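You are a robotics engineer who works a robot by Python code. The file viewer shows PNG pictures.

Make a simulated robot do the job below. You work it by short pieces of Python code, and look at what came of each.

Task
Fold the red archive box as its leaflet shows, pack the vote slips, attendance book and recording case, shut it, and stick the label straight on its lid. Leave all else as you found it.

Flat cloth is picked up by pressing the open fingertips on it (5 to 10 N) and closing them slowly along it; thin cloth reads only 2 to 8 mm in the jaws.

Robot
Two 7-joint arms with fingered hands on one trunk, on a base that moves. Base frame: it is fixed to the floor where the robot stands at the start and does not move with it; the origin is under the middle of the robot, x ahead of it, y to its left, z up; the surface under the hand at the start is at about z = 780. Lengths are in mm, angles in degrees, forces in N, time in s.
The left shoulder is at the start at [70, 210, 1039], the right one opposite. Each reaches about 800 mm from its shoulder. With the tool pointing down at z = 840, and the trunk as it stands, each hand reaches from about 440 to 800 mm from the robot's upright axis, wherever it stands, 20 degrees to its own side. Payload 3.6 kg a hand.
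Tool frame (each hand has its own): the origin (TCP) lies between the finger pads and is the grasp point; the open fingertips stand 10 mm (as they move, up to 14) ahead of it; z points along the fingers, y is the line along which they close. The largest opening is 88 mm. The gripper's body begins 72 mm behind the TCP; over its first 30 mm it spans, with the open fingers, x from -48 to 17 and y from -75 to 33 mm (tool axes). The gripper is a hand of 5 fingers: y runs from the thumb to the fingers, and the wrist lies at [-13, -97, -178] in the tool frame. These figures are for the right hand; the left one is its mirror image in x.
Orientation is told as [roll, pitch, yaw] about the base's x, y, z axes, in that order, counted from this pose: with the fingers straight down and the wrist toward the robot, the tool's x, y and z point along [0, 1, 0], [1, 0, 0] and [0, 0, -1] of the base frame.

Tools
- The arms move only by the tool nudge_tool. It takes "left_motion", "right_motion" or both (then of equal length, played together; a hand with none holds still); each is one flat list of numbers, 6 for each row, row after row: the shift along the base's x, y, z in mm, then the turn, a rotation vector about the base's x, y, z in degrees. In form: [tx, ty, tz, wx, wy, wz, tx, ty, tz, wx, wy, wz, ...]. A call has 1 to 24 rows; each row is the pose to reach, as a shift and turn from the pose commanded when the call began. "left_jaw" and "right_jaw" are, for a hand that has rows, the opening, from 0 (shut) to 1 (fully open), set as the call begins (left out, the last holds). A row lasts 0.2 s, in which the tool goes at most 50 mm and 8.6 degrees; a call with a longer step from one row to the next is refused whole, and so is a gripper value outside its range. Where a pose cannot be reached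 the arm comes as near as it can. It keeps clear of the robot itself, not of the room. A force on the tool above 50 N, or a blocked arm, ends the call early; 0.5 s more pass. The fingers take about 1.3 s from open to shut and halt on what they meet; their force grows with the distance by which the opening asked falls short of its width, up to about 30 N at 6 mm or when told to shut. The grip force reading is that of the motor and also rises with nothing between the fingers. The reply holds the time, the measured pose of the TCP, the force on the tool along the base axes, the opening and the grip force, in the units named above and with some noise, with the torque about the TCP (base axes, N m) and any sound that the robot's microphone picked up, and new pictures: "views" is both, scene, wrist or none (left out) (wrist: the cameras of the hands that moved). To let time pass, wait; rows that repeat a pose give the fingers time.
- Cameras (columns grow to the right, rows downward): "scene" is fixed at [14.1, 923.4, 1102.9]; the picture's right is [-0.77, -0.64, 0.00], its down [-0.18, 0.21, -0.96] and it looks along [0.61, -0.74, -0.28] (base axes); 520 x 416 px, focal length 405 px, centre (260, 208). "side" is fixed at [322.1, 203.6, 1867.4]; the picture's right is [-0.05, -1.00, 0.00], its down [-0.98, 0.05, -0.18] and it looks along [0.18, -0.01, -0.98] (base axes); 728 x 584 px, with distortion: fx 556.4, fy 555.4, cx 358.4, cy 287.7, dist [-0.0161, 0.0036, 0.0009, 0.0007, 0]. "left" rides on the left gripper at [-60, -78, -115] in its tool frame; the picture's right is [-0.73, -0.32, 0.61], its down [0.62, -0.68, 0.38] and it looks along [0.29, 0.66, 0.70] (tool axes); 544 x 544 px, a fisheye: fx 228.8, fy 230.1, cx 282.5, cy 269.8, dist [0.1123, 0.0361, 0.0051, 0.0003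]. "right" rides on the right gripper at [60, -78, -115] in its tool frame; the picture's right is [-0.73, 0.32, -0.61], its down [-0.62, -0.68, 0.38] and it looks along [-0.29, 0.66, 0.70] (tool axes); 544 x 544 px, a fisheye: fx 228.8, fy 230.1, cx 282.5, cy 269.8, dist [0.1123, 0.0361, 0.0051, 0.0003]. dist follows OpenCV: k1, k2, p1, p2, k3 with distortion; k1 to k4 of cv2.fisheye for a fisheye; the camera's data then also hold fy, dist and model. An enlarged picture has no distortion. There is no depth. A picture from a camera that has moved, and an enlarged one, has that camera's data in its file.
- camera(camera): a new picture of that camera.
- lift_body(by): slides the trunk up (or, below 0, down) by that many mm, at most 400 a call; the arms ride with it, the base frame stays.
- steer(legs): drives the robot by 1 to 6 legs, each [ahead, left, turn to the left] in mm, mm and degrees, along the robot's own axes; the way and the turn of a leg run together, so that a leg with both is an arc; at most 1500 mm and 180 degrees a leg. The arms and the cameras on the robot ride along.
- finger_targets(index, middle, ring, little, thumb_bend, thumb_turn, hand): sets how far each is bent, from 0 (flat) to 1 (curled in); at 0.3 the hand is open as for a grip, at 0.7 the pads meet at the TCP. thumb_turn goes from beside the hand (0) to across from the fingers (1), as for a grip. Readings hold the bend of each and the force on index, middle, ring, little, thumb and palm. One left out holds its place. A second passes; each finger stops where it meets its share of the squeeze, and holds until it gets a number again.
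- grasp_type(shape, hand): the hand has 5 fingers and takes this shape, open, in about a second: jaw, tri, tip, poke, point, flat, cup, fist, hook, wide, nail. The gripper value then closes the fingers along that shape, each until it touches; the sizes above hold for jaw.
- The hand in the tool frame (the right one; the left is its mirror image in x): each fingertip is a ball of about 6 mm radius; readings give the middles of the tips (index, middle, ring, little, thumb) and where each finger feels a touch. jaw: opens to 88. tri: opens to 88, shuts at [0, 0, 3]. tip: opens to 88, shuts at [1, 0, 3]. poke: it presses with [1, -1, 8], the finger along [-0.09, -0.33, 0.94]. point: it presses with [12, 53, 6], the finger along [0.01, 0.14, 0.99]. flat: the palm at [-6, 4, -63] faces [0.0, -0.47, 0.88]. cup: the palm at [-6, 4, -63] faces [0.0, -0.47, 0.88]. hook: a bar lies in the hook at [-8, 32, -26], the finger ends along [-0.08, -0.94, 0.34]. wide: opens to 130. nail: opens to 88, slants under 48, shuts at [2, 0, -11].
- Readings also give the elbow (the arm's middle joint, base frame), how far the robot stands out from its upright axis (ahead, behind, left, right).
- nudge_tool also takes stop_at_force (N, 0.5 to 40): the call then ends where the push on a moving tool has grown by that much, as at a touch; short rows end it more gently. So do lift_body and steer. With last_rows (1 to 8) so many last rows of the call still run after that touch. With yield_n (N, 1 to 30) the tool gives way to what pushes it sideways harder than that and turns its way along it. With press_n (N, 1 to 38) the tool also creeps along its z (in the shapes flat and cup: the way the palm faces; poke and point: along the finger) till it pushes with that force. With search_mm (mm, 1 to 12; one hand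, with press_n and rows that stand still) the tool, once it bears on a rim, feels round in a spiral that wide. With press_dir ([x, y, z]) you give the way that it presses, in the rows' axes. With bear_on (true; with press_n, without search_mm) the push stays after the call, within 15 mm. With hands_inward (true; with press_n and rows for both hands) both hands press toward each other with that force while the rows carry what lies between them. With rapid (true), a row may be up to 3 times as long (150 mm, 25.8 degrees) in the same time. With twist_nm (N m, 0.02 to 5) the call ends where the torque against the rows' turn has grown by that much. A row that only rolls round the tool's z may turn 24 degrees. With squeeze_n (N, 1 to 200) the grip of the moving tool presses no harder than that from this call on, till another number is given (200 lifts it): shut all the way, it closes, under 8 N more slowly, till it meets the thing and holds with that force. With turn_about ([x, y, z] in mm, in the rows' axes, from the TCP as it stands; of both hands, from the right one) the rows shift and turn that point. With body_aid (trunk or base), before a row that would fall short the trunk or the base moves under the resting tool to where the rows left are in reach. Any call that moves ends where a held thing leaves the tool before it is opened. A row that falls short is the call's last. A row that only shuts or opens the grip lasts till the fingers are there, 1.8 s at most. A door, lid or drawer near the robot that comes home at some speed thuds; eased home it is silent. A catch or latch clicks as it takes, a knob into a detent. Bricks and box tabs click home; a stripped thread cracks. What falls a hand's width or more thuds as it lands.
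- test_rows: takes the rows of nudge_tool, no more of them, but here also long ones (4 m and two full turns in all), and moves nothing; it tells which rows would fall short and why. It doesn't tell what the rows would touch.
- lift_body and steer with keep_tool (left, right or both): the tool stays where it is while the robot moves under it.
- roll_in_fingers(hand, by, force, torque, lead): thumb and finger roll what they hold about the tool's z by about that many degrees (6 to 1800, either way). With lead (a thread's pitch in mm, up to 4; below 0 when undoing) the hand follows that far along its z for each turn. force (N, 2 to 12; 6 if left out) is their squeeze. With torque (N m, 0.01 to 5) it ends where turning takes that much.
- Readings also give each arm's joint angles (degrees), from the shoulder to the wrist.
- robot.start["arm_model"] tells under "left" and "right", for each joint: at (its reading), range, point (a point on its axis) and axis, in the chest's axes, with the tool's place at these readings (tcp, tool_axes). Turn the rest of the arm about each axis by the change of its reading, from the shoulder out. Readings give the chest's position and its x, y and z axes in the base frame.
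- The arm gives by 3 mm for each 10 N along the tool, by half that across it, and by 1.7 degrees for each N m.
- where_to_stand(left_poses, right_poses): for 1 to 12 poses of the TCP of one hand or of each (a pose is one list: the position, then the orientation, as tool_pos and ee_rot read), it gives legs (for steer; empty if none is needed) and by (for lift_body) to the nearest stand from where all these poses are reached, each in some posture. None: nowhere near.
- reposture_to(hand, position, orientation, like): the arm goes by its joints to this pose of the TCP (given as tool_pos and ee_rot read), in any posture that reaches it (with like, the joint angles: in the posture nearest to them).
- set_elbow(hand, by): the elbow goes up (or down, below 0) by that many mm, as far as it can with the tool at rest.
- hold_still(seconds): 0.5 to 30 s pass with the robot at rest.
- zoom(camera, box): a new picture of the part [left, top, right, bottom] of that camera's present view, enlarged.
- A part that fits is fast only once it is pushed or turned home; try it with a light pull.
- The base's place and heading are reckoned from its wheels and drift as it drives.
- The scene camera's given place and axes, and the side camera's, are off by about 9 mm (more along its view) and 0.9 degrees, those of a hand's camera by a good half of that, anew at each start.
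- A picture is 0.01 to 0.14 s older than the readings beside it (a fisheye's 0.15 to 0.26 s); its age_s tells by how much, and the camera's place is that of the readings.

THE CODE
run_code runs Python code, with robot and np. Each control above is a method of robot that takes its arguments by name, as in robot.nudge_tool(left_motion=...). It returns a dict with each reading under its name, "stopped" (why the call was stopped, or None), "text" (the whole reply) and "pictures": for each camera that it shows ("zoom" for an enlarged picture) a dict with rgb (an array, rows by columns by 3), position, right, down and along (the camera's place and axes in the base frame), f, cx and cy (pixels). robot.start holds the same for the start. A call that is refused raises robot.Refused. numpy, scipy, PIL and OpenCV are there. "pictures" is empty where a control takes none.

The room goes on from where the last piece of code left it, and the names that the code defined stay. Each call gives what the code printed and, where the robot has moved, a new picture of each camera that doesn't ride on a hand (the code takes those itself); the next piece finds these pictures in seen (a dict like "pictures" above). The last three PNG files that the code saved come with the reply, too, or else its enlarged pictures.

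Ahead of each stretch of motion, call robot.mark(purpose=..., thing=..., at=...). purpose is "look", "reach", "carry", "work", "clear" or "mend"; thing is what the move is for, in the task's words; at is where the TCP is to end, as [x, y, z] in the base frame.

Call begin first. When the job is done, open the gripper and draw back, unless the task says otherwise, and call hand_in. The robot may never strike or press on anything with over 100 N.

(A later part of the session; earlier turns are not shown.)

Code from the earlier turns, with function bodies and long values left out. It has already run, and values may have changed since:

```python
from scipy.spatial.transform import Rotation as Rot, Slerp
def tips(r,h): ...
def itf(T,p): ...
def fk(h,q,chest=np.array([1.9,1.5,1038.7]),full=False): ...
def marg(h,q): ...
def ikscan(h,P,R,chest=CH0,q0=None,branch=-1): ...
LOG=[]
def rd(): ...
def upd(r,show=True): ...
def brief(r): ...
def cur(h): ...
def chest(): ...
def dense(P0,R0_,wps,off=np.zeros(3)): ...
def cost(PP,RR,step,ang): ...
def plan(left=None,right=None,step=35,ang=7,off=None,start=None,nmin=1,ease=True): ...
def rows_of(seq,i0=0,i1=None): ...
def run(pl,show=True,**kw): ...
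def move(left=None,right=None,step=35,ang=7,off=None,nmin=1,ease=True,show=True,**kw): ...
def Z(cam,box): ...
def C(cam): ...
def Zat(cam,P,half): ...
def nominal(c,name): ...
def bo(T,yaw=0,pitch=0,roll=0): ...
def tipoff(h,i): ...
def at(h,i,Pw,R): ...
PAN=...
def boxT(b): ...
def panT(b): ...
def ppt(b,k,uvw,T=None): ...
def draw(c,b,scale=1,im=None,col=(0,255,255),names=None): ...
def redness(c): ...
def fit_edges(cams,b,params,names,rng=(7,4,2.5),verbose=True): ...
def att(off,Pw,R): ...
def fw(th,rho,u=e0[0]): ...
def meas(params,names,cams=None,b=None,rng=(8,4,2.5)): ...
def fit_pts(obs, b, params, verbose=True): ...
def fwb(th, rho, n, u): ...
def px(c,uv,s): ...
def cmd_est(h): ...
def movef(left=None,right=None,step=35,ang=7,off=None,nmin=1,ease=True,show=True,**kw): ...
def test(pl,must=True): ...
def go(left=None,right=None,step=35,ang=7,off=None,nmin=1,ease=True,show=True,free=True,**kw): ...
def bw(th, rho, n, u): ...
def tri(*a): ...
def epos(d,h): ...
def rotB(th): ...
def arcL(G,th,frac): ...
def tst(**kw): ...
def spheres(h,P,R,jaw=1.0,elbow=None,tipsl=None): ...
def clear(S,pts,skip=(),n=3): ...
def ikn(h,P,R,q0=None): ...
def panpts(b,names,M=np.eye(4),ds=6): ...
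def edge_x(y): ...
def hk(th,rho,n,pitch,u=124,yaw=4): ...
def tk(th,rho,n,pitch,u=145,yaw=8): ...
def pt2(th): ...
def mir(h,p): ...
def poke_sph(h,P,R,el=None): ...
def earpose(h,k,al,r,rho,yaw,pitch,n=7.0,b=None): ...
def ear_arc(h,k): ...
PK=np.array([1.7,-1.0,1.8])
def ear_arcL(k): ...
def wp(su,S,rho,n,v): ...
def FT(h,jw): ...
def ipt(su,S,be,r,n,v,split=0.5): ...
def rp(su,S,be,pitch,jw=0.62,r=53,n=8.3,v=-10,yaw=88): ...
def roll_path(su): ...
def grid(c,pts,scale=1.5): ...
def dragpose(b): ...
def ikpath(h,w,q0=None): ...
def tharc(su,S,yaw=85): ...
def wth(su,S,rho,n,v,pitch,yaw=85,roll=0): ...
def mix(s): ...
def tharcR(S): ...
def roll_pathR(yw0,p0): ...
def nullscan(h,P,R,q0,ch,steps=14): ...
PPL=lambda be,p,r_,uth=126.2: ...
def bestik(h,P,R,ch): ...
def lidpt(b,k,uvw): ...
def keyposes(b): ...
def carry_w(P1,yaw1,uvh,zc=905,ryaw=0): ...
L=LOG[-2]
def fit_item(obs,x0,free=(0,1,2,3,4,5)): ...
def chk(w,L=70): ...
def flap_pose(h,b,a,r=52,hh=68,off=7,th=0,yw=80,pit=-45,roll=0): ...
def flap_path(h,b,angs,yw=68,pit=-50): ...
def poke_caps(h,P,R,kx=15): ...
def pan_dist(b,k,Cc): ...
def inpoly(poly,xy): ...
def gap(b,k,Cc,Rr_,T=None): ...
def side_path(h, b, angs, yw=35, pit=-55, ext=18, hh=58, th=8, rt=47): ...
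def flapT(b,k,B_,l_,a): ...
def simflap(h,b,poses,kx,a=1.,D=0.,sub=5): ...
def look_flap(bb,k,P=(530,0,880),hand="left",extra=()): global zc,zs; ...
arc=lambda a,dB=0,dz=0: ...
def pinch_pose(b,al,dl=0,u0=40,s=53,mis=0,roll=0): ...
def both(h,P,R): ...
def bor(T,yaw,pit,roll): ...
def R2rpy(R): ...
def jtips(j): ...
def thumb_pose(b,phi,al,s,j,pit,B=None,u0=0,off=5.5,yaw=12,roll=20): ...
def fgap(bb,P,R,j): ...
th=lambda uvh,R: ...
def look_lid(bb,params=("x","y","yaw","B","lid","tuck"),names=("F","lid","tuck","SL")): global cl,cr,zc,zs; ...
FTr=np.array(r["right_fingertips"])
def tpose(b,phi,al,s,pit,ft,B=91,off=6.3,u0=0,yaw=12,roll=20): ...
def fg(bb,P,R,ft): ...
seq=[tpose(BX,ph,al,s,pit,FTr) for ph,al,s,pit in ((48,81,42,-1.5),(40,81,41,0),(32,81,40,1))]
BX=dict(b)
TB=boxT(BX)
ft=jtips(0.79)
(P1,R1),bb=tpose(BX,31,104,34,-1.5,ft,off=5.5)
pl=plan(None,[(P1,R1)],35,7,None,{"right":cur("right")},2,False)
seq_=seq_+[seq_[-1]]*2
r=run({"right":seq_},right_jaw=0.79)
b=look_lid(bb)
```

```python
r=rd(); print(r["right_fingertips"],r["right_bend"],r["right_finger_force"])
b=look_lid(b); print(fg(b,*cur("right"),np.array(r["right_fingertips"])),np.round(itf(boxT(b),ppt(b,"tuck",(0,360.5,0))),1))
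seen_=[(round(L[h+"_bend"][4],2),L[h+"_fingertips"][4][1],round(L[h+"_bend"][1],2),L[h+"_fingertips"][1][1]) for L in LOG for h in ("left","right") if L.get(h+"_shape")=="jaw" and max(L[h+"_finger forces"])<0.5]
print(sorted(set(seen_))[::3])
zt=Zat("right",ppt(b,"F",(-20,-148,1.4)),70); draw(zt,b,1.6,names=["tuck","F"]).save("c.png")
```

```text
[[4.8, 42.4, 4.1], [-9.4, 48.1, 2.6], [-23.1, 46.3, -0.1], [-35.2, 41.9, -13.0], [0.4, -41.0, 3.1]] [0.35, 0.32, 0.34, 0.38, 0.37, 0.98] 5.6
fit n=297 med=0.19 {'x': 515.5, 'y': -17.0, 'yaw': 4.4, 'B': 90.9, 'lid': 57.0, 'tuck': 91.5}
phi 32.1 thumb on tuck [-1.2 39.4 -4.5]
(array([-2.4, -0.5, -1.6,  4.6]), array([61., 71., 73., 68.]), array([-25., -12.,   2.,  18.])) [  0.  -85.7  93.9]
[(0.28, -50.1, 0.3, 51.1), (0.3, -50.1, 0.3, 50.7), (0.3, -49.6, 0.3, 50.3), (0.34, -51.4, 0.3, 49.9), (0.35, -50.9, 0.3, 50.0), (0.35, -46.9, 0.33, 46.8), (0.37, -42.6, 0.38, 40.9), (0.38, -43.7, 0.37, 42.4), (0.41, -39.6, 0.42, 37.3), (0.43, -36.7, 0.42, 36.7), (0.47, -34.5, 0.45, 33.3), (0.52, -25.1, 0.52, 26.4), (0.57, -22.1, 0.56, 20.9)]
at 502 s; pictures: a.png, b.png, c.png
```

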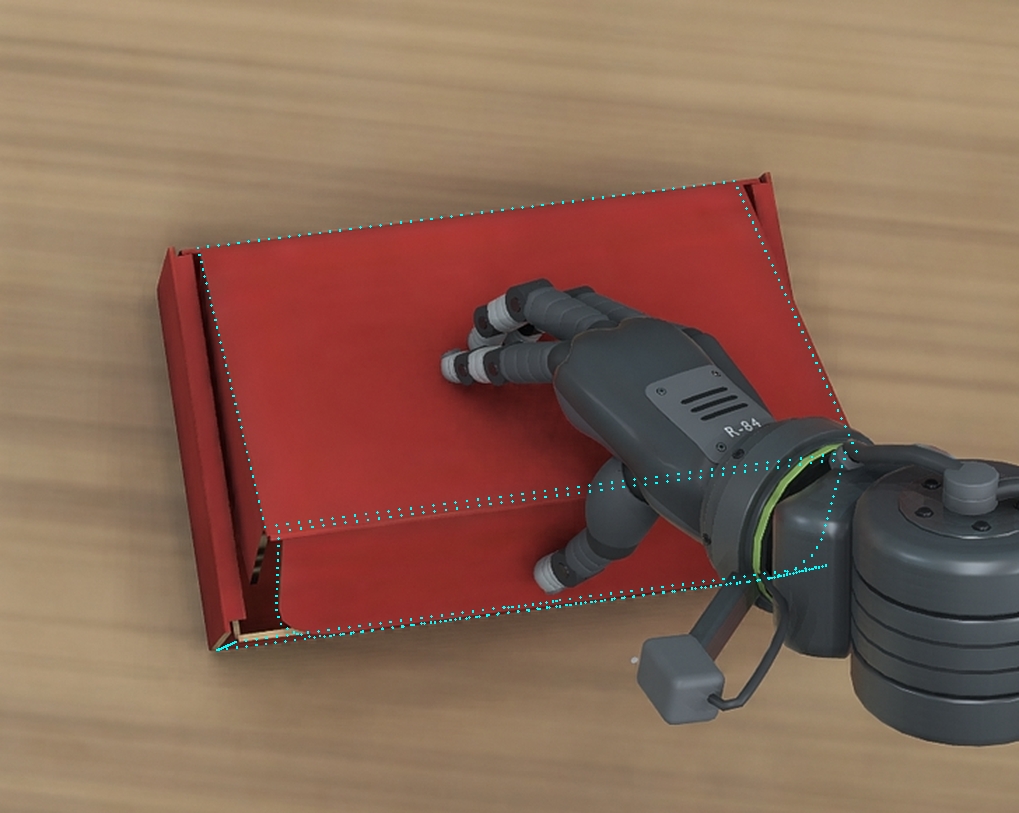

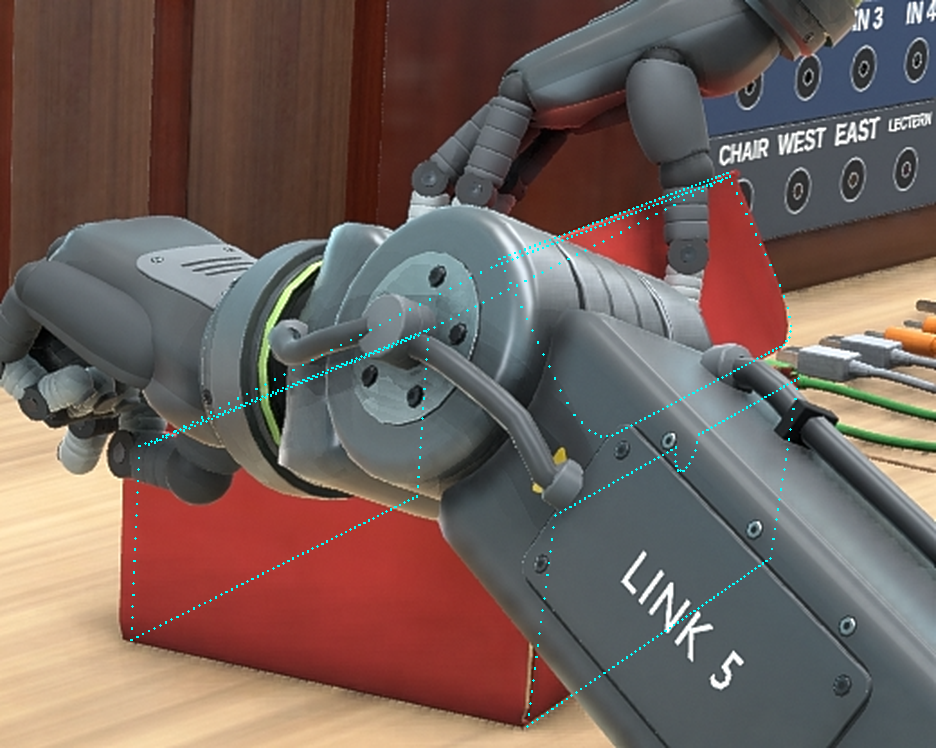

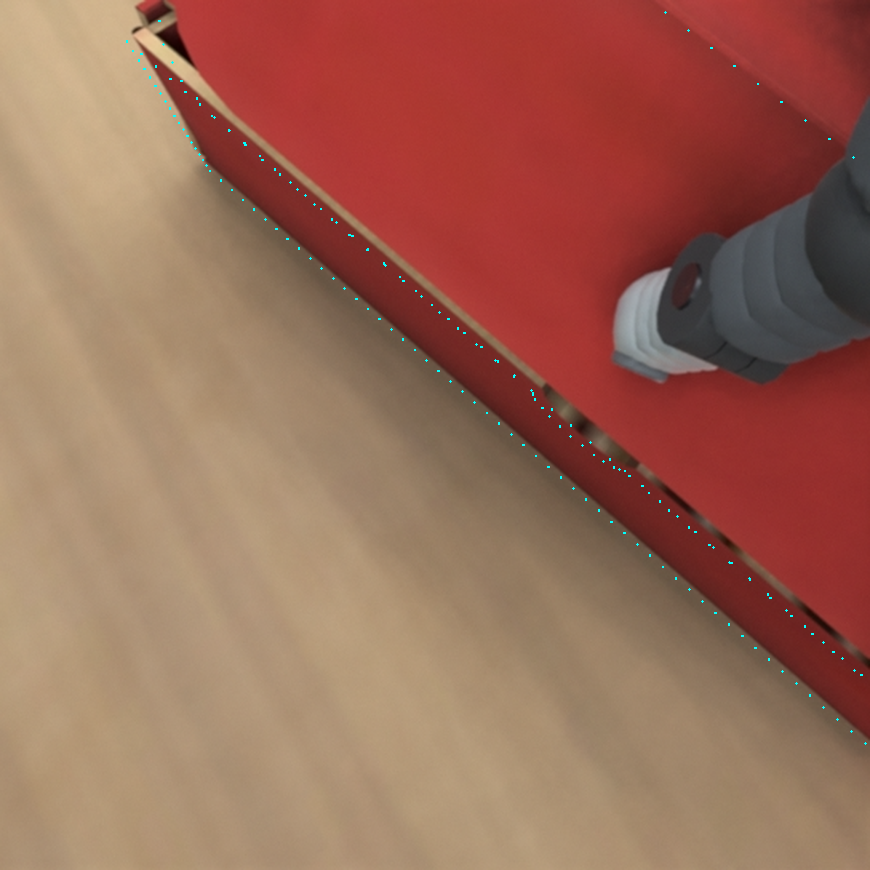

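```python
r=upd(robot.finger_targets(hand="right",thumb_bend=0.475)); print(r["right_fingertips"],r["right_bend"],r["right_touch"])
b=look_lid(dict(b,tuck=101)); T=boxT(b); E=itf(T,ppt(b,"tuck",(0,360.5,0))); Hh=itf(T,ppt(b,"B",(0,146.5,1.4))); Wl=itf(T,ppt(b,"F",(30,-148,2.8)))
print(fg(b,*cur("right"),np.array(r["right_fingertips"])),np.round(E,1),"d",round(np.linalg.norm((E-Hh)[1:]),1),"wall",round(np.linalg.norm((Wl-Hh)[1:]),1),np.round(Wl,1))
zt=Zat("right",ppt(b,"F",(-20,-148,1.4)),70); draw(zt,b,1.6,names=["tuck","F"]).save("c.png")
```

```text
t 503.0 stopped: None
  L [505.3, 240.2, 889.9] [0.0, -43.0, -17.9] F [0.0, 0.2, 0.2] w 0.1 ff [0.1, 0.1, 0.0, 0.0, 0.1, 0.0] q [-8, 46, -1, 130, 26, -31, 22]
  R [479.9, -10.7, 903.9] [19.9, -1.6, 17.4] F [-2.7, -1.8, 4.9] w 65.7 ff [2.7, 1.5, 1.8, 0.0, 4.6, 0.1] q [111, 36, -120, 120, 56, -38, 94]
[[6.1, 43.6, 4.5], [-9.4, 48.1, 2.6], [-23.1, 46.3, -0.1], [-35.2, 41.9, -13.0], [0.9, -36.3, 2.0]] [0.35, 0.32, 0.34, 0.38, 0.48, 0.98] [[4.6, 40.4, 8.3], [-10.3, 46.8, 8.1], [-22.5, 44.0, 3.0], None, [0.4, -33.1, 3.7]]
fit n=315 med=0.19 {'x': 515.5, 'y': -16.8, 'yaw': 4.4, 'B': 90.9, 'lid': 54.3, 'tuck': 94.8}
phi 34.8 thumb on tuck [-2.2 42.6 -1.8]
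(array([-5.5, -3.8, -4.7,  1.2]), array([62., 71., 73., 68.]), array([-26., -12.,   2.,  18.])) [  0.  -81.2  99.3] d 157.8 wall 153.0 [ 30.  -78.7  74.1]
at 503 s; pictures: scene, side, a.png, b.png, c.png
```

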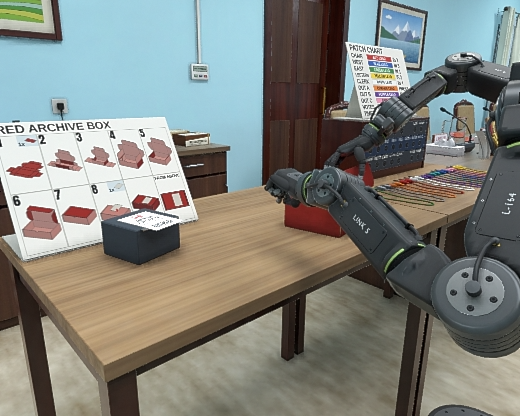

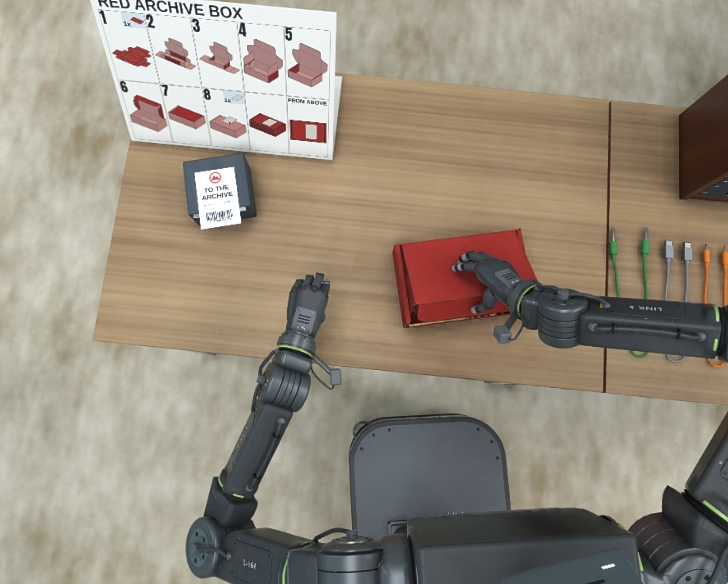

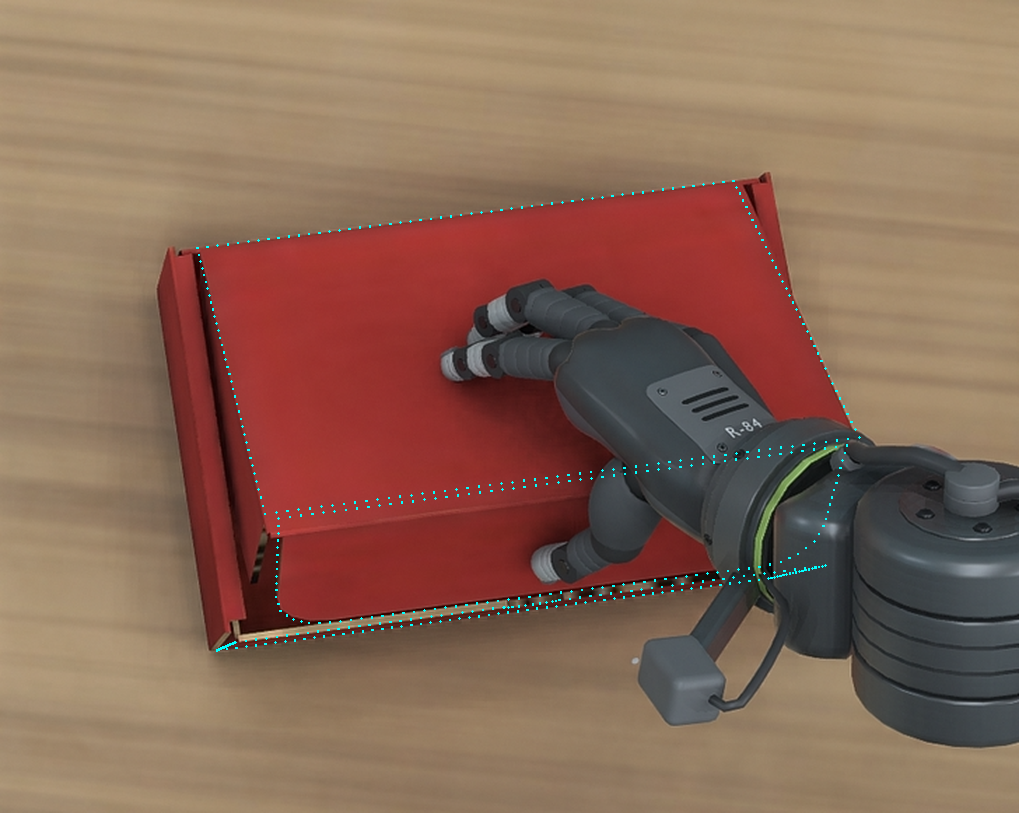

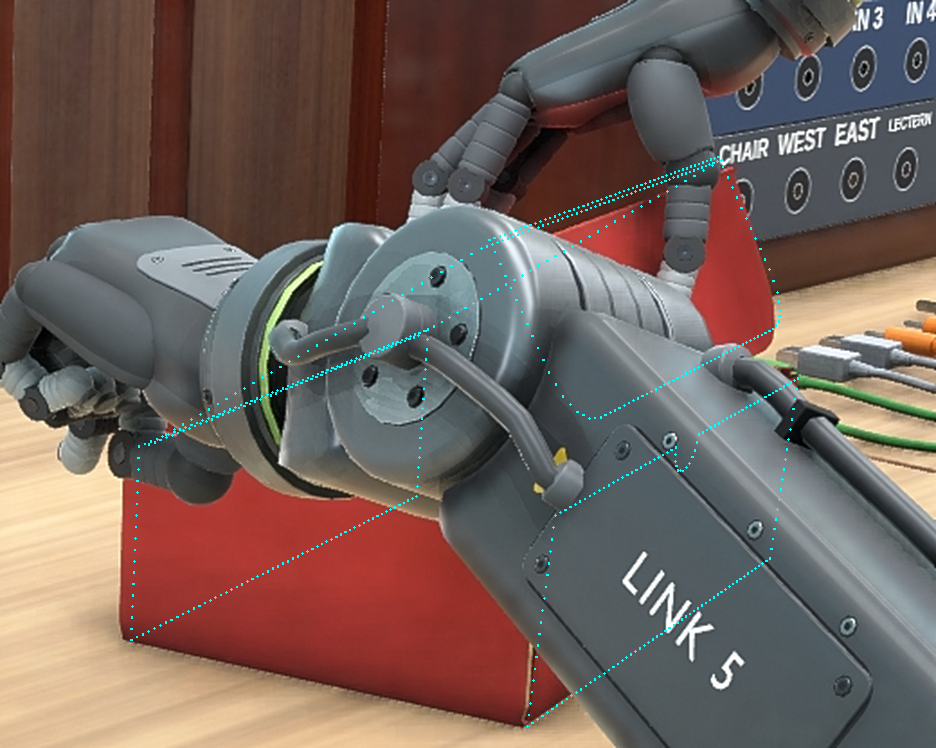

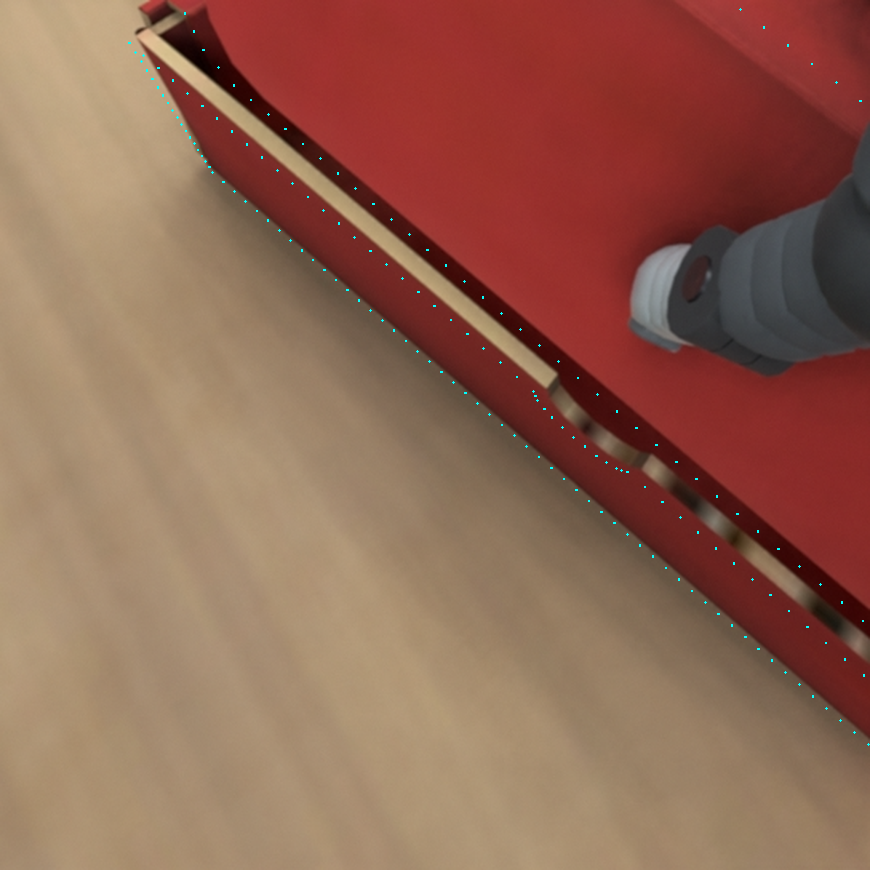

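```python
r=upd(robot.finger_targets(hand="right",thumb_bend=0.515)); print(r["right_fingertips"],r["right_bend"],r["right_touch"])
b=dict(b,lid=180-b["B"]-33.3,tuck=102)
zs=Zat("side",ppt(b,"F",(-50,-148,1.4)),95); draw(zs,b,1.5,names=["tuck","lid"]).save("a.png")
zc=Zat("scene",(510,0,870),170); draw(zc,b,1.8,names=["tuck","lid"]).save("b.png")
zt=Zat("right",ppt(b,"F",(-20,-148,1.4)),100); draw(zt,b,1.6,names=["tuck","F"]).save("c.png")
print(fg(b,*cur("right"),np.array(r["right_fingertips"])),np.round(itf(panT(b)["tuck"],tips(rd(),"right")[4])-[0,293.5,0],1))
```

```text
t 504.0 stopped: None
  L [505.2, 239.9, 890.0] [0.0, -43.0, -17.9] F [-0.6, -0.2, 0.8] w 0.1 ff [0.0, 0.0, 0.0, 0.0, 0.0, 0.1] q [-8, 46, -1, 130, 26, -31, 22]
  R [480.7, -12.3, 904.5] [19.9, -2.0, 17.4] F [-1.4, -2.2, 5.6] w 51.1 ff [4.5, 2.6, 2.6, 0.0, 7.1, 0.0] q [111, 36, -120, 120, 55, -38, 94]
[[5.9, 44.6, 3.5], [-8.7, 50.1, 1.8], [-22.7, 47.0, -0.2], [-35.2, 41.9, -13.0], [1.6, -21.0, 3.3]] [0.34, 0.3, 0.33, 0.38, 0.6, 0.99] [[4.8, 42.5, 7.1], [-9.7, 47.1, 8.0], [-22.8, 45.4, 3.2], None, [1.8, -17.0, 3.2]]
(array([-0.8,  1.3, -1.1,  4.4]), array([63., 72., 74., 68.]), array([-24., -11.,   3.,  20.])) [-5.1 32.4  7. ]
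at 504 s; pictures: scene, side, a.png, b.png, c.png
```

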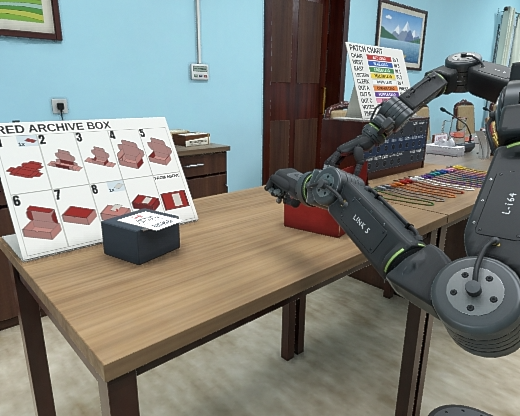

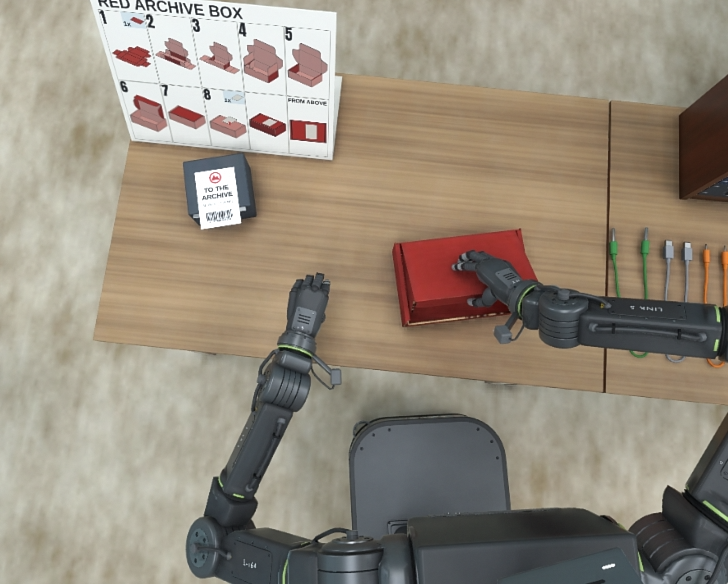

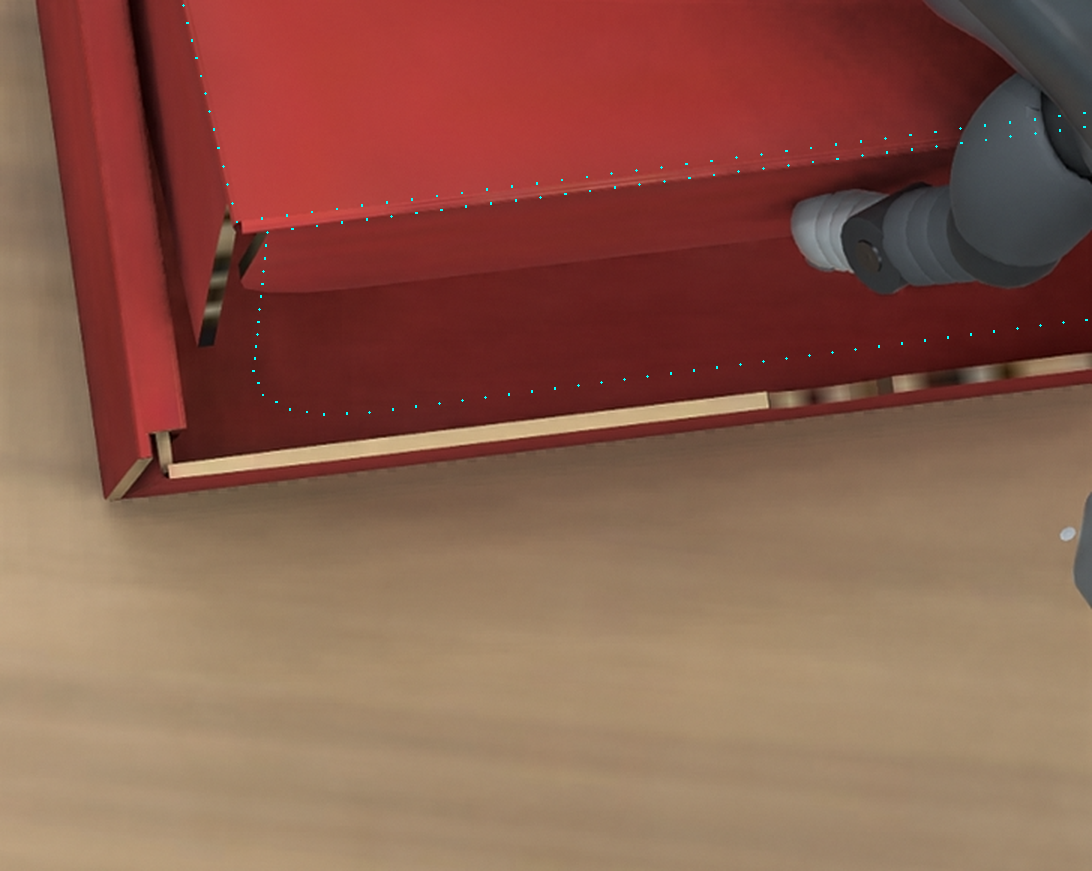

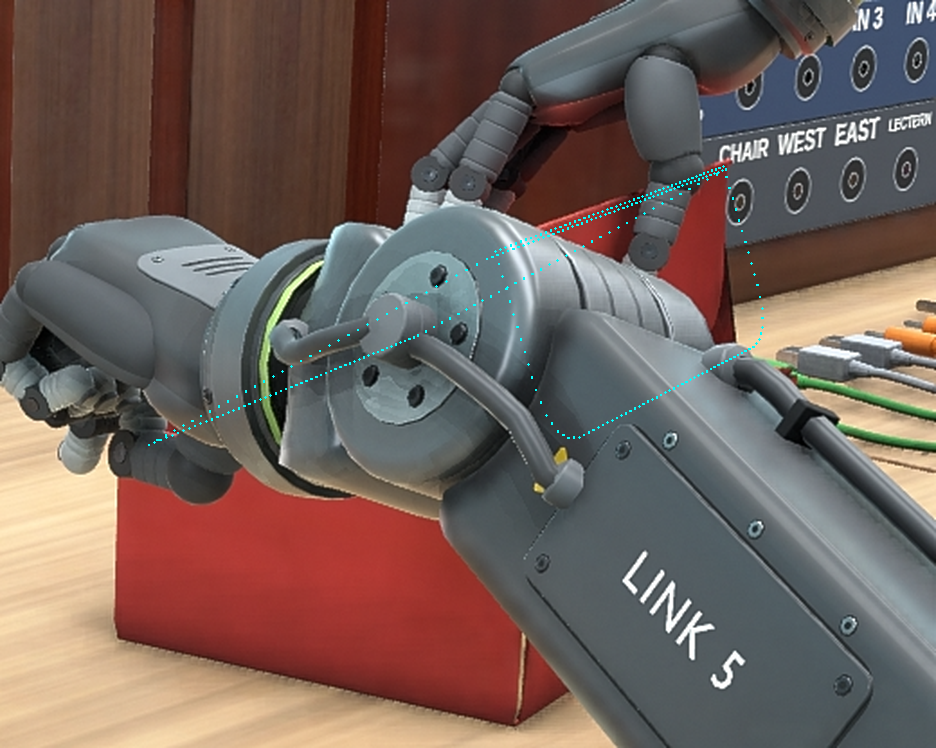

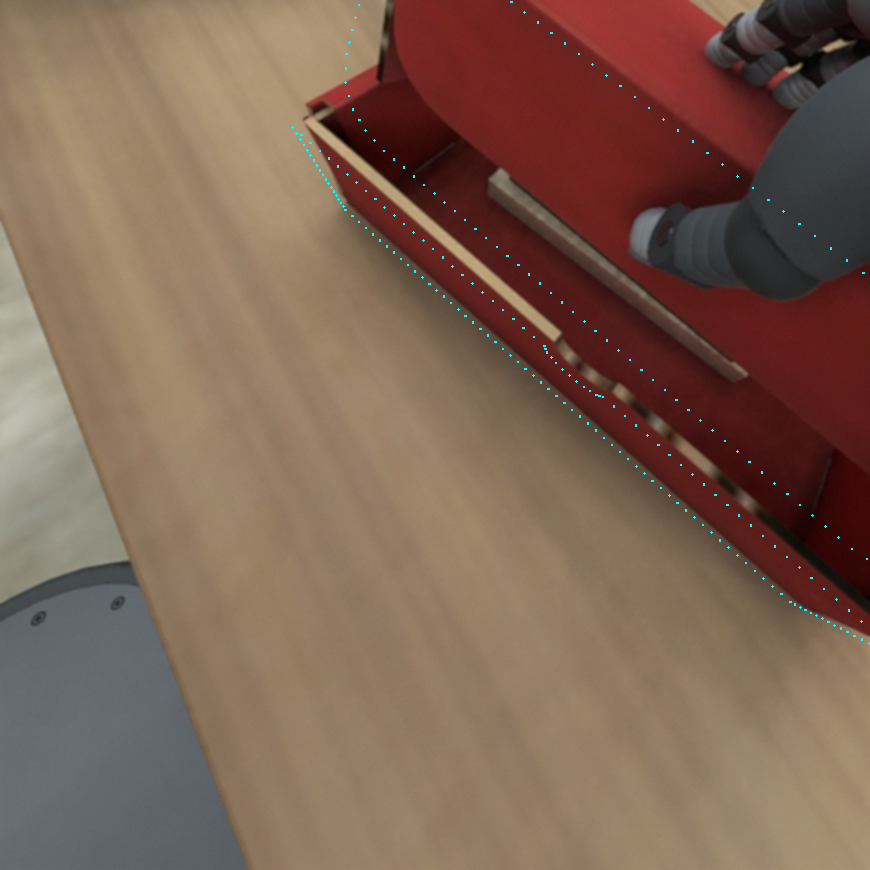

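```python
robot.mark(purpose="mend",thing="tuck flap of the lid",at=list(np.round(cur("right")[0])))
r=upd(robot.finger_targets(hand="right",thumb_bend=0.17)); print(r["right_fingertips"],r["right_bend"],r["right_touch"])
b=look_lid(dict(b,x=517,lid=58,tuck=80)); print(fg(b,*cur("right"),np.array(r["right_fingertips"])))
```

```text
t 505.2 stopped: None
  L [505.6, 240.2, 889.8] [0.0, -42.8, -18.0] F [0.5, 0.1, -0.6] w 0.1 ff [0.0, 0.0, 0.0, 0.0, 0.1, 0.0] q [-8, 46, -1, 130, 26, -32, 22]
  R [480.2, -11.7, 902.4] [20.0, -1.4, 17.3] F [0.0, -0.7, 1.2] w 93.2 ff [0.5, 0.5, 0.7, 0.1, 0.0, 0.0] q [111, 36, -120, 120, 56, -38, 94]
[[5.7, 46.2, 4.8], [-8.7, 50.1, 1.8], [-22.6, 48.5, -1.5], [-35.2, 41.9, -13.0], [-3.9, -62.3, -4.4]] [0.34, 0.3, 0.33, 0.38, 0.05, 0.98] [[4.4, 42.7, 8.0], [-9.4, 46.7, 7.4], [-22.9, 45.2, 3.1], None, None]
fit n=261 med=0.33 {'x': 517.0, 'y': -16.4, 'yaw': 4.0, 'B': 91.3, 'lid': 57.4, 'tuck': 76.2}
phi 31.3 thumb on tuck [ 12.2  49.1 -11.5]
(array([-1.2,  0.8,  0.3,  4.2]), array([65., 72., 74., 69.]), array([-25., -11.,   3.,  20.]))
at 505 s; pictures: scene, side, a.png, b.png, c.png
```

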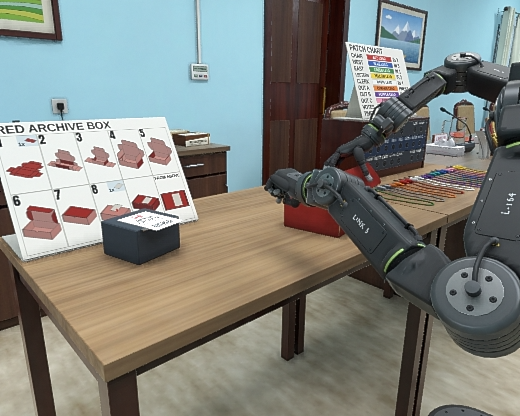

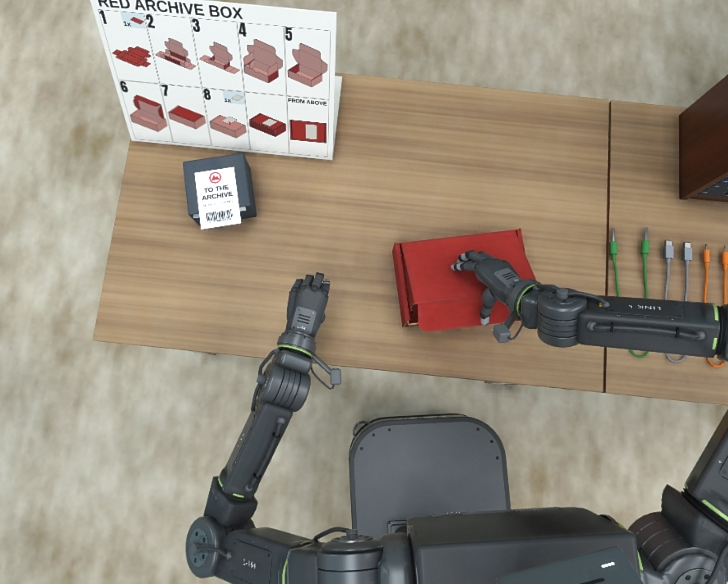

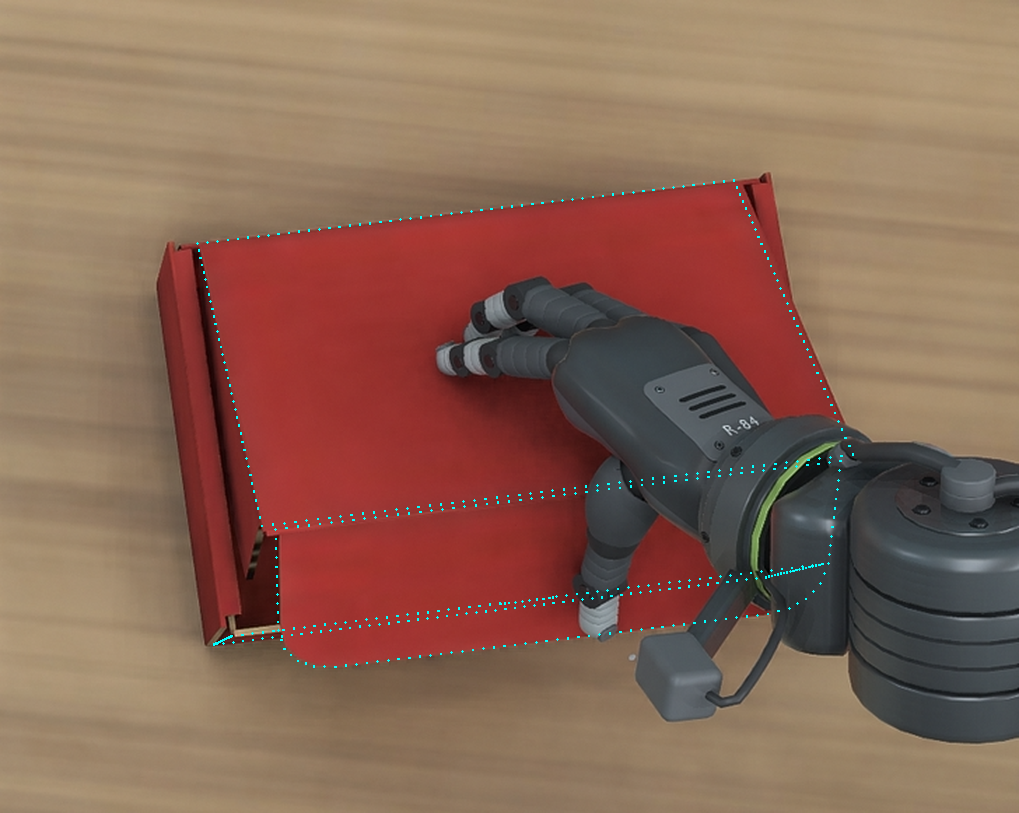

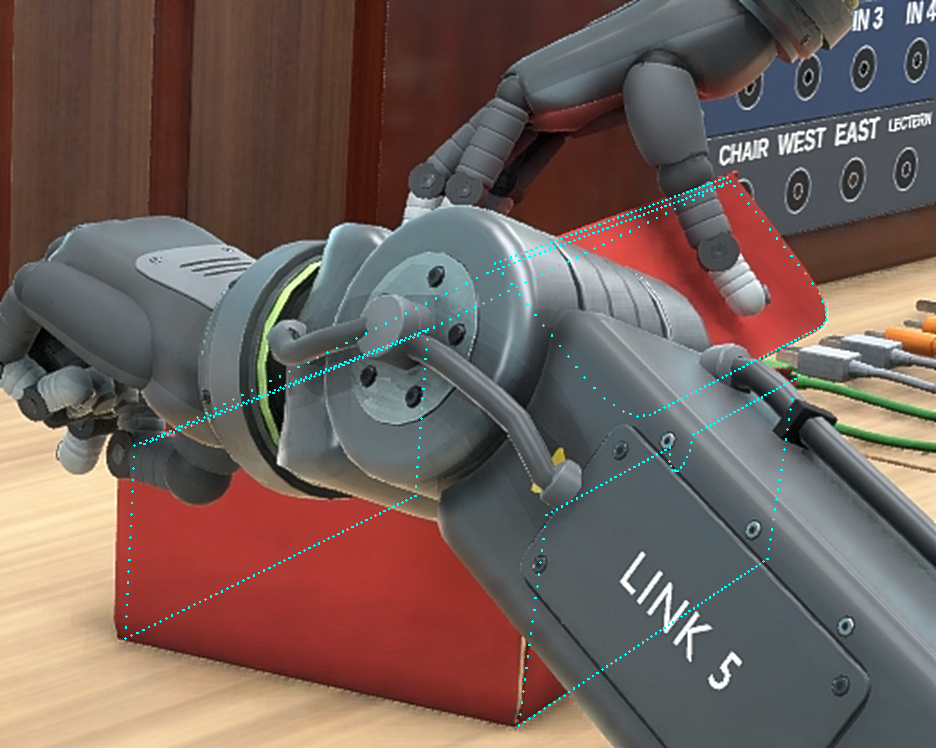

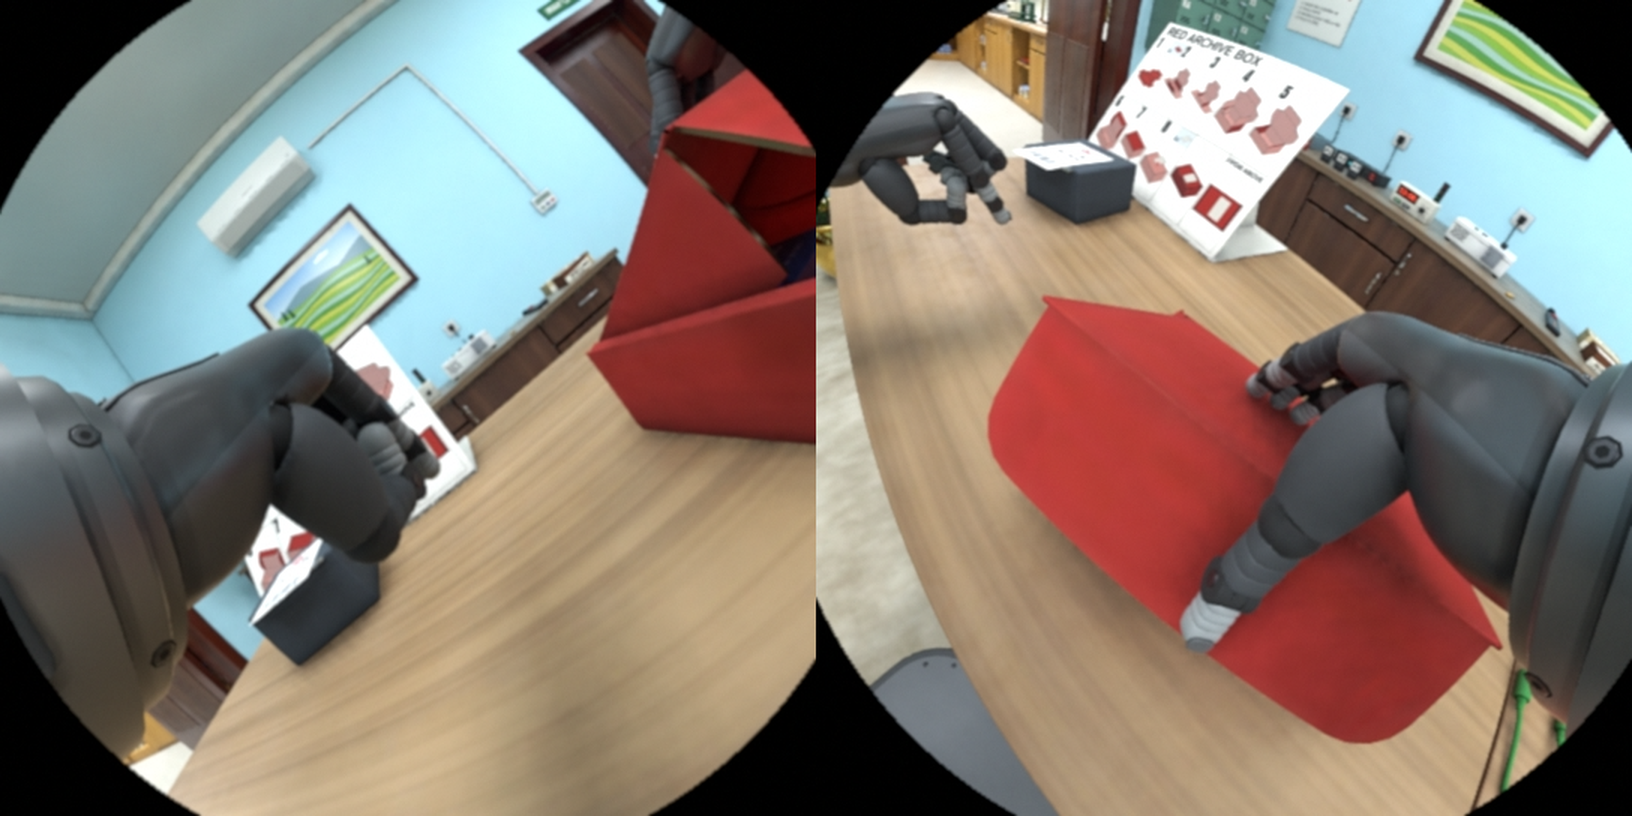

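```python
BX=dict(b); TB=boxT(BX); Pr,Rr=cur("right"); FTr=np.array(rd()["right_fingertips"])
mid=FTr[1]; Lm=itf(panT(BX)["lid"],Pr+Rr@mid); print(np.round(Lm,1))
def rpose(b,phi,dpit=0,B=None,dn=0,dv=0):
    B=b["B"] if B is None else B; bb=dict(b,B=B,lid=180-B-phi)
    R=Rot.from_rotvec(boxT(b)[:3,0]*np.radians(-dpit)).as_matrix()@Rr
    ph0=180-BX["B"]-BX["lid"]; rollv=-5.0*np.radians((ph0-phi)+dpit)   # the fingertips roll on the lid
    P=ppt(bb,"lid",Lm+[0,rollv+dv,dn])-R@mid
    g=fg(bb,P,R,FTr)[0]; n=-panT(bb)["lid"][:3,2]
    return (P-n*(g[:3].min()+1.0+dn),R),bb
for phi,dp in ((31,0),(31,8),(20,0),(10,-4),(4,-8),(0,-8),(0,-20)):
    (P,R),bb=rpose(BX,phi,dp); bb["tuck"]=50
    print(phi,dp,np.round(R2rpy(R)),fg(bb,P,R,FTr),"thumb",np.round(itf(panT(bb)["tuck"],P+R@np.array([-2,-57,-1.]))-[0,293.5,0]),both("right",P,R)[0][0])
def lpose(b,phi,al,s,yw,pit,u0=-30,off=6.0,B=91):
    bb=dict(b,B=B,lid=180-B-phi,tuck=al); return att(mir("left",PK),ppt(bb,"tuck",(u0,293.5+s,-off)),bo(boxT(b),yw,pit,0)),bb
for yw,pit in ((-45,-35),(-50,-50),(-65,-45),(-65,-58),(-75,-50)):
    out=[]
    for phi,al,s in ((31,58,46),(31,102,41),(19,102,40)):
        (P,R),bb=lpose(BX,phi,al,s,yw,pit); o=bestik("left",P,R,chest()); br=max(o,key=lambda k:o[k][0]); q=o[br][1]
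        S=poke_sph("left",P,R,fk("left",q,chest(),True)[2][3]); SR_=spheres("right",*rpose(BX,phi,8)[0],1,None,FTr)
        out.append((round(o[-1][0]),round(o[1][0]),clear(S,panpts(bb,list(PAN),ds=4),skip=("idx",),n=1)[0],round(min(np.linalg.norm(a[1]-c[1])-a[2]-c[2] for a in S for c in SR_))))
    print(yw,pit,out)
```

```text
[-11.4 221.4  -7.1]
31 0 [20. -1. 17.] (array([-1. ,  1. ,  0.5,  4.4]), array([65., 72., 74., 69.]), array([-25., -11.,   3.,  20.])) thumb [ 8. 46. 15.] 25
31 8 [22.  6. 17.] (array([-1. , -0. , -0.9,  3.8]), array([65., 73., 75., 70.]), array([-25., -11.,   3.,  20.])) thumb [ 8. 40.  2.] 30
20 0 [20. -1. 17.] (array([-0.6, -0. , -1. ,  4. ]), array([66., 73., 75., 70.]), array([-25., -11.,   3.,  20.])) thumb [ 8. 37. -2.] 24
10 -4 [19. -5. 17.] (array([ 0.4,  0.2, -1. ,  4.4]), array([66., 74., 76., 71.]), array([-25., -11.,   3.,  20.])) thumb [  8.  31. -11.] 21
4 -8 [18. -9. 17.] (array([ 0.8,  0.3, -1. ,  4.6]), array([66., 74., 76., 72.]), array([-25., -11.,   3.,  20.])) thumb [  8.  28. -14.] 19
0 -8 [18. -9. 17.] (array([ 1.4,  0.4, -1. ,  4.8]), array([67., 74., 76., 72.]), array([-25., -11.,   3.,  20.])) thumb [  8.  23. -19.] 19
0 -20 [ 15. -21.  18.] (array([-0.6, -0. , -1. ,  4. ]), array([66., 73., 75., 70.]), array([-25., -11.,   3.,  20.])) thumb [ 8. 37. -2.] 16
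-45 -35 [(2, -36, ('ring', 23), 31), (8, -30, ('lit', 0), 33), (10, -26, ('lit', -5), 34)]
-50 -50 [(5, 5, ('thk', 17), 35), (12, 12, ('lit', 0), 35), (15, 15, ('lit', -4), 41)]
-65 -45 [(11, -99, ('thk', 17), 34), (18, -99, ('ring', -4), 36), (21, -99, ('ring', -3), 41)]
-65 -58 [(15, 15, ('thk', 12), 38), (-99, 22, ('lit', -3), 39), (-99, 26, ('lit', -5), 44)]
-75 -50 [(19, 19, ('lit', 13), 36), (26, 26, ('ring', -5), 38), (29, 29, ('mid', -2), 43)]
at 505 s; pictures: none, as the robot has not moved
```

```python
def lpose(b,phi,al,s,yw,pit,rz=0,u0=-30,off=6.0,B=91):
    bb=dict(b,B=B,lid=180-B-phi,tuck=al); R=bo(boxT(b),yw,pit,0)@Rot.from_euler("z",rz,degrees=True).as_matrix()
    return att(mir("left",PK),ppt(bb,"tuck",(u0,293.5+s,-off)),R),bb
cases=((31,58,46),(31,102,41),(19,102,40)); PT=[panpts(dict(BX,B=91,lid=89-ph,tuck=al),["lid","tuck","F","SL","pL"],ds=4) for ph,al,s in cases]
SRs=[spheres("right",*rpose(BX,ph,10)[0],1,None,FTr) for ph,al,s in cases]
qL=np.array(rd()["left_joint angles"]); ch=chest()
for yw in (-35,-45,-55,-65):
  for pit in (-55,-68):
    for rz in (0,25,50):
        out=[];q=qL
        for (phi,al,s),pt,SR_ in zip(cases,PT,SRs):
            (P,R),bb=lpose(BX,phi,al,s,yw,pit,rz); m,q_=nullscan("left",P,R,q,ch,14); q=q_
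            S=poke_sph("left",P,R,fk("left",q,ch,True)[2][3])
            out.append((round(m),clear(S,pt,skip=("idx",),n=1)[0],round(min(np.linalg.norm(a[1]-c[1])-a[2]-c[2] for a in S for c in SR_))))
        print(yw,pit,rz,out,np.round(q).astype(int),round(min(s_[1][2]-s_[2] for s_ in S if s_[0]!="fore")))
```

```text
-35 -55 0 [(3, ('thk', 17), 34), (9, ('lit', 11), 35), (13, ('lit', 6), 39)] [  65   44 -112  131  -49  -67  107] 838
-35 -55 25 [(4, ('thk', 12), 31), (11, ('lit', 12), 31), (14, ('lit', 4), 34)] [  87   42 -132  130  -54  -58  106] 828
-35 -55 50 [(6, ('thk', 9), 30), (13, ('lit', 16), 28), (16, ('lit', 8), 25)] [  92   46 -130  128  -57  -36   93] 829
-35 -68 0 [(9, ('thk', 12), 36), (16, ('lit', 13), 37), (20, ('lit', 9), 44)] [-14  13 -26 124 -90   1  95] 792
-35 -68 25 [(9, ('thk', 7), 34), (16, ('lit', 16), 33), (20, ('lit', 10), 40)] [  59   49 -107  124  -77  -50  104] 789
-35 -68 50 [(9, ('thk', 3), 33), (16, ('thk', 19), 32), (19, ('thk', 13), 32)] [  81   47 -126  125  -77  -44   96] 791
-45 -55 0 [(5, ('thk', 16), 35), (12, ('lit', 4), 36), (15, ('lit', -2), 42)] [  79   44 -125  129  -55  -60  122] 838
-45 -55 25 [(8, ('thk', 11), 33), (15, ('lit', 6), 33), (18, ('lit', -2), 37)] [  83   49 -124  126  -67  -40  115] 828
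-45 -55 50 [(12, ('thk', 8), 33), (19, ('lit', 12), 32), (21, ('lit', 5), 29)] [ 60  55 -90 123 -84  -3 107] 829
-45 -68 0 [(11, ('thk', 11), 38), (18, ('lit', 5), 38), (22, ('lit', 1), 45)] [ -8  23 -28 122 -50   5  68] 792
-45 -68 25 [(13, ('thk', 5), 36), (20, ('lit', 9), 35), (24, ('lit', 3), 43)] [  2  34 -34 120 -48  12  57] 789
-45 -68 50 [(14, ('thk', 1), 35), (22, ('thk', 16), 35), (25, ('lit', 9), 37)] [ 19  46 -48 119 -49  15  49] 791
-55 -55 0 [(9, ('thk', 14), 36), (16, ('lit', -3), 37), (19, ('lit', -4), 44)] [  69   52 -110  125  -67  -38  129] 838
-55 -55 25 [(14, ('thk', 9), 35), (21, ('lit', 0), 35), (24, ('lit', -5), 40)] [ 30  51 -59 120 -49   6  79] 828
-55 -55 50 [(18, ('thk', 6), 35), (25, ('lit', 9), 34), (27, ('lit', 2), 33)] [ 49  53 -74 117 -40  18  60] 829
-55 -68 0 [(15, ('thk', 9), 39), (22, ('lit', -3), 40), (26, ('lit', -6), 47)] [ -2  28 -29 118 -46  14  73] 792
-55 -68 25 [(18, ('thk', 3), 38), (26, ('lit', 3), 38), (29, ('lit', -4), 45)] [  5  33 -31 115 -51  27  64] 789
-55 -68 50 [(21, ('thk', -1), 37), (28, ('thk', 11), 37), (31, ('lit', 4), 42)] [ 21  44 -45 113 -45  31  48] 791
-65 -55 0 [(14, ('thk', 13), 36), (21, ('lit', -3), 38), (24, ('ring', -4), 45)] [ 22  47 -51 120 -55   6 102] 838
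-65 -55 25 [(20, ('thk', 7), 36), (28, ('lit', -4), 36), (30, ('ring', -5), 42)] [ 30  48 -54 114 -45  23  76] 828
-65 -55 50 [(26, ('thk', 3), 37), (33, ('lit', 7), 36), (35, ('lit', 1), 37)] [ 49  50 -70 109 -37  33  56] 829
-65 -68 0 [(20, ('thk', 7), 40), (27, ('lit', -6), 42), (31, ('lit', -8), 48)] [  2  28 -27 113 -50  27  82] 792
-65 -68 25 [(25, ('th', -1), 39), (33, ('lit', -3), 40), (36, ('ring', -3), 47)] [ 11  33 -31 108 -48  40  66] 789
-65 -68 50 [(28, ('th', -4), 39), (36, ('th', 5), 40), (39, ('th', -2), 46)] [ 31  45 -53 105 -34  41  41] 791
at 505 s; pictures: none, as the robot has not moved
```

```python
seq=[rpose(BX,ph,dp) for ph,dp in ((24,1),(17,2),(11,2),(6,2))]
robot.mark(purpose="mend",thing="tuck flap of the lid (ease its crease back over the front wall)",at=list(np.round(seq[-1][0][0])))
r=go(right=[x[0] for x in seq],step=7,ang=5); print(r["right_fingertips"],r["right_bend"])
b=look_lid(dict(seq[-1][1],tuck=62),params=("x","y","yaw","B","lid","tuck","F")); print(fg(b,*cur("right"),np.array(r["right_fingertips"])))
```

```text
t 506.9 stopped: None
  L [505.2, 240.1, 889.9] [0.0, -43.1, -18.0] F [-0.1, -0.3, 0.1] w 0.1 ff [0.0, 0.0, 0.0, 0.0, 0.1, 0.0] q [-7, 46, -1, 130, 26, -32, 22]
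  R [469.4, -13.4, 875.5] [20.5, -0.5, 17.2] F [1.2, -1.3, 8.8] w 91.5 ff [0.0, 3.2, 4.1, 0.0, 0.1, 0.0] q [108, 36, -121, 121, 50, -39, 98]
  > right joints allow a turn about the tool's z of: [140.0, -140.0]
[[5.8, 45.2, 3.9], [-7.9, 52.3, 3.6], [-22.5, 49.4, -0.4], [-35.2, 41.9, -13.0], [-2.9, -61.2, -4.1]] [0.34, 0.29, 0.31, 0.38, 0.06, 0.98]
fit n=224 med=0.22 {'x': 516.8, 'y': -16.2, 'yaw': 4.0, 'B': 90.7, 'lid': 80.7, 'tuck': 66.0, 'F': 89.6}
phi 8.5 thumb on tuck [ 12.   15.9 -29.6]
(array([ 1.8, -1.1, -2.4,  4.3]), array([66., 76., 77., 72.]), array([-23., -12.,   3.,  21.]))
at 507 s; pictures: scene, side, a.png, b.png, c.png
```

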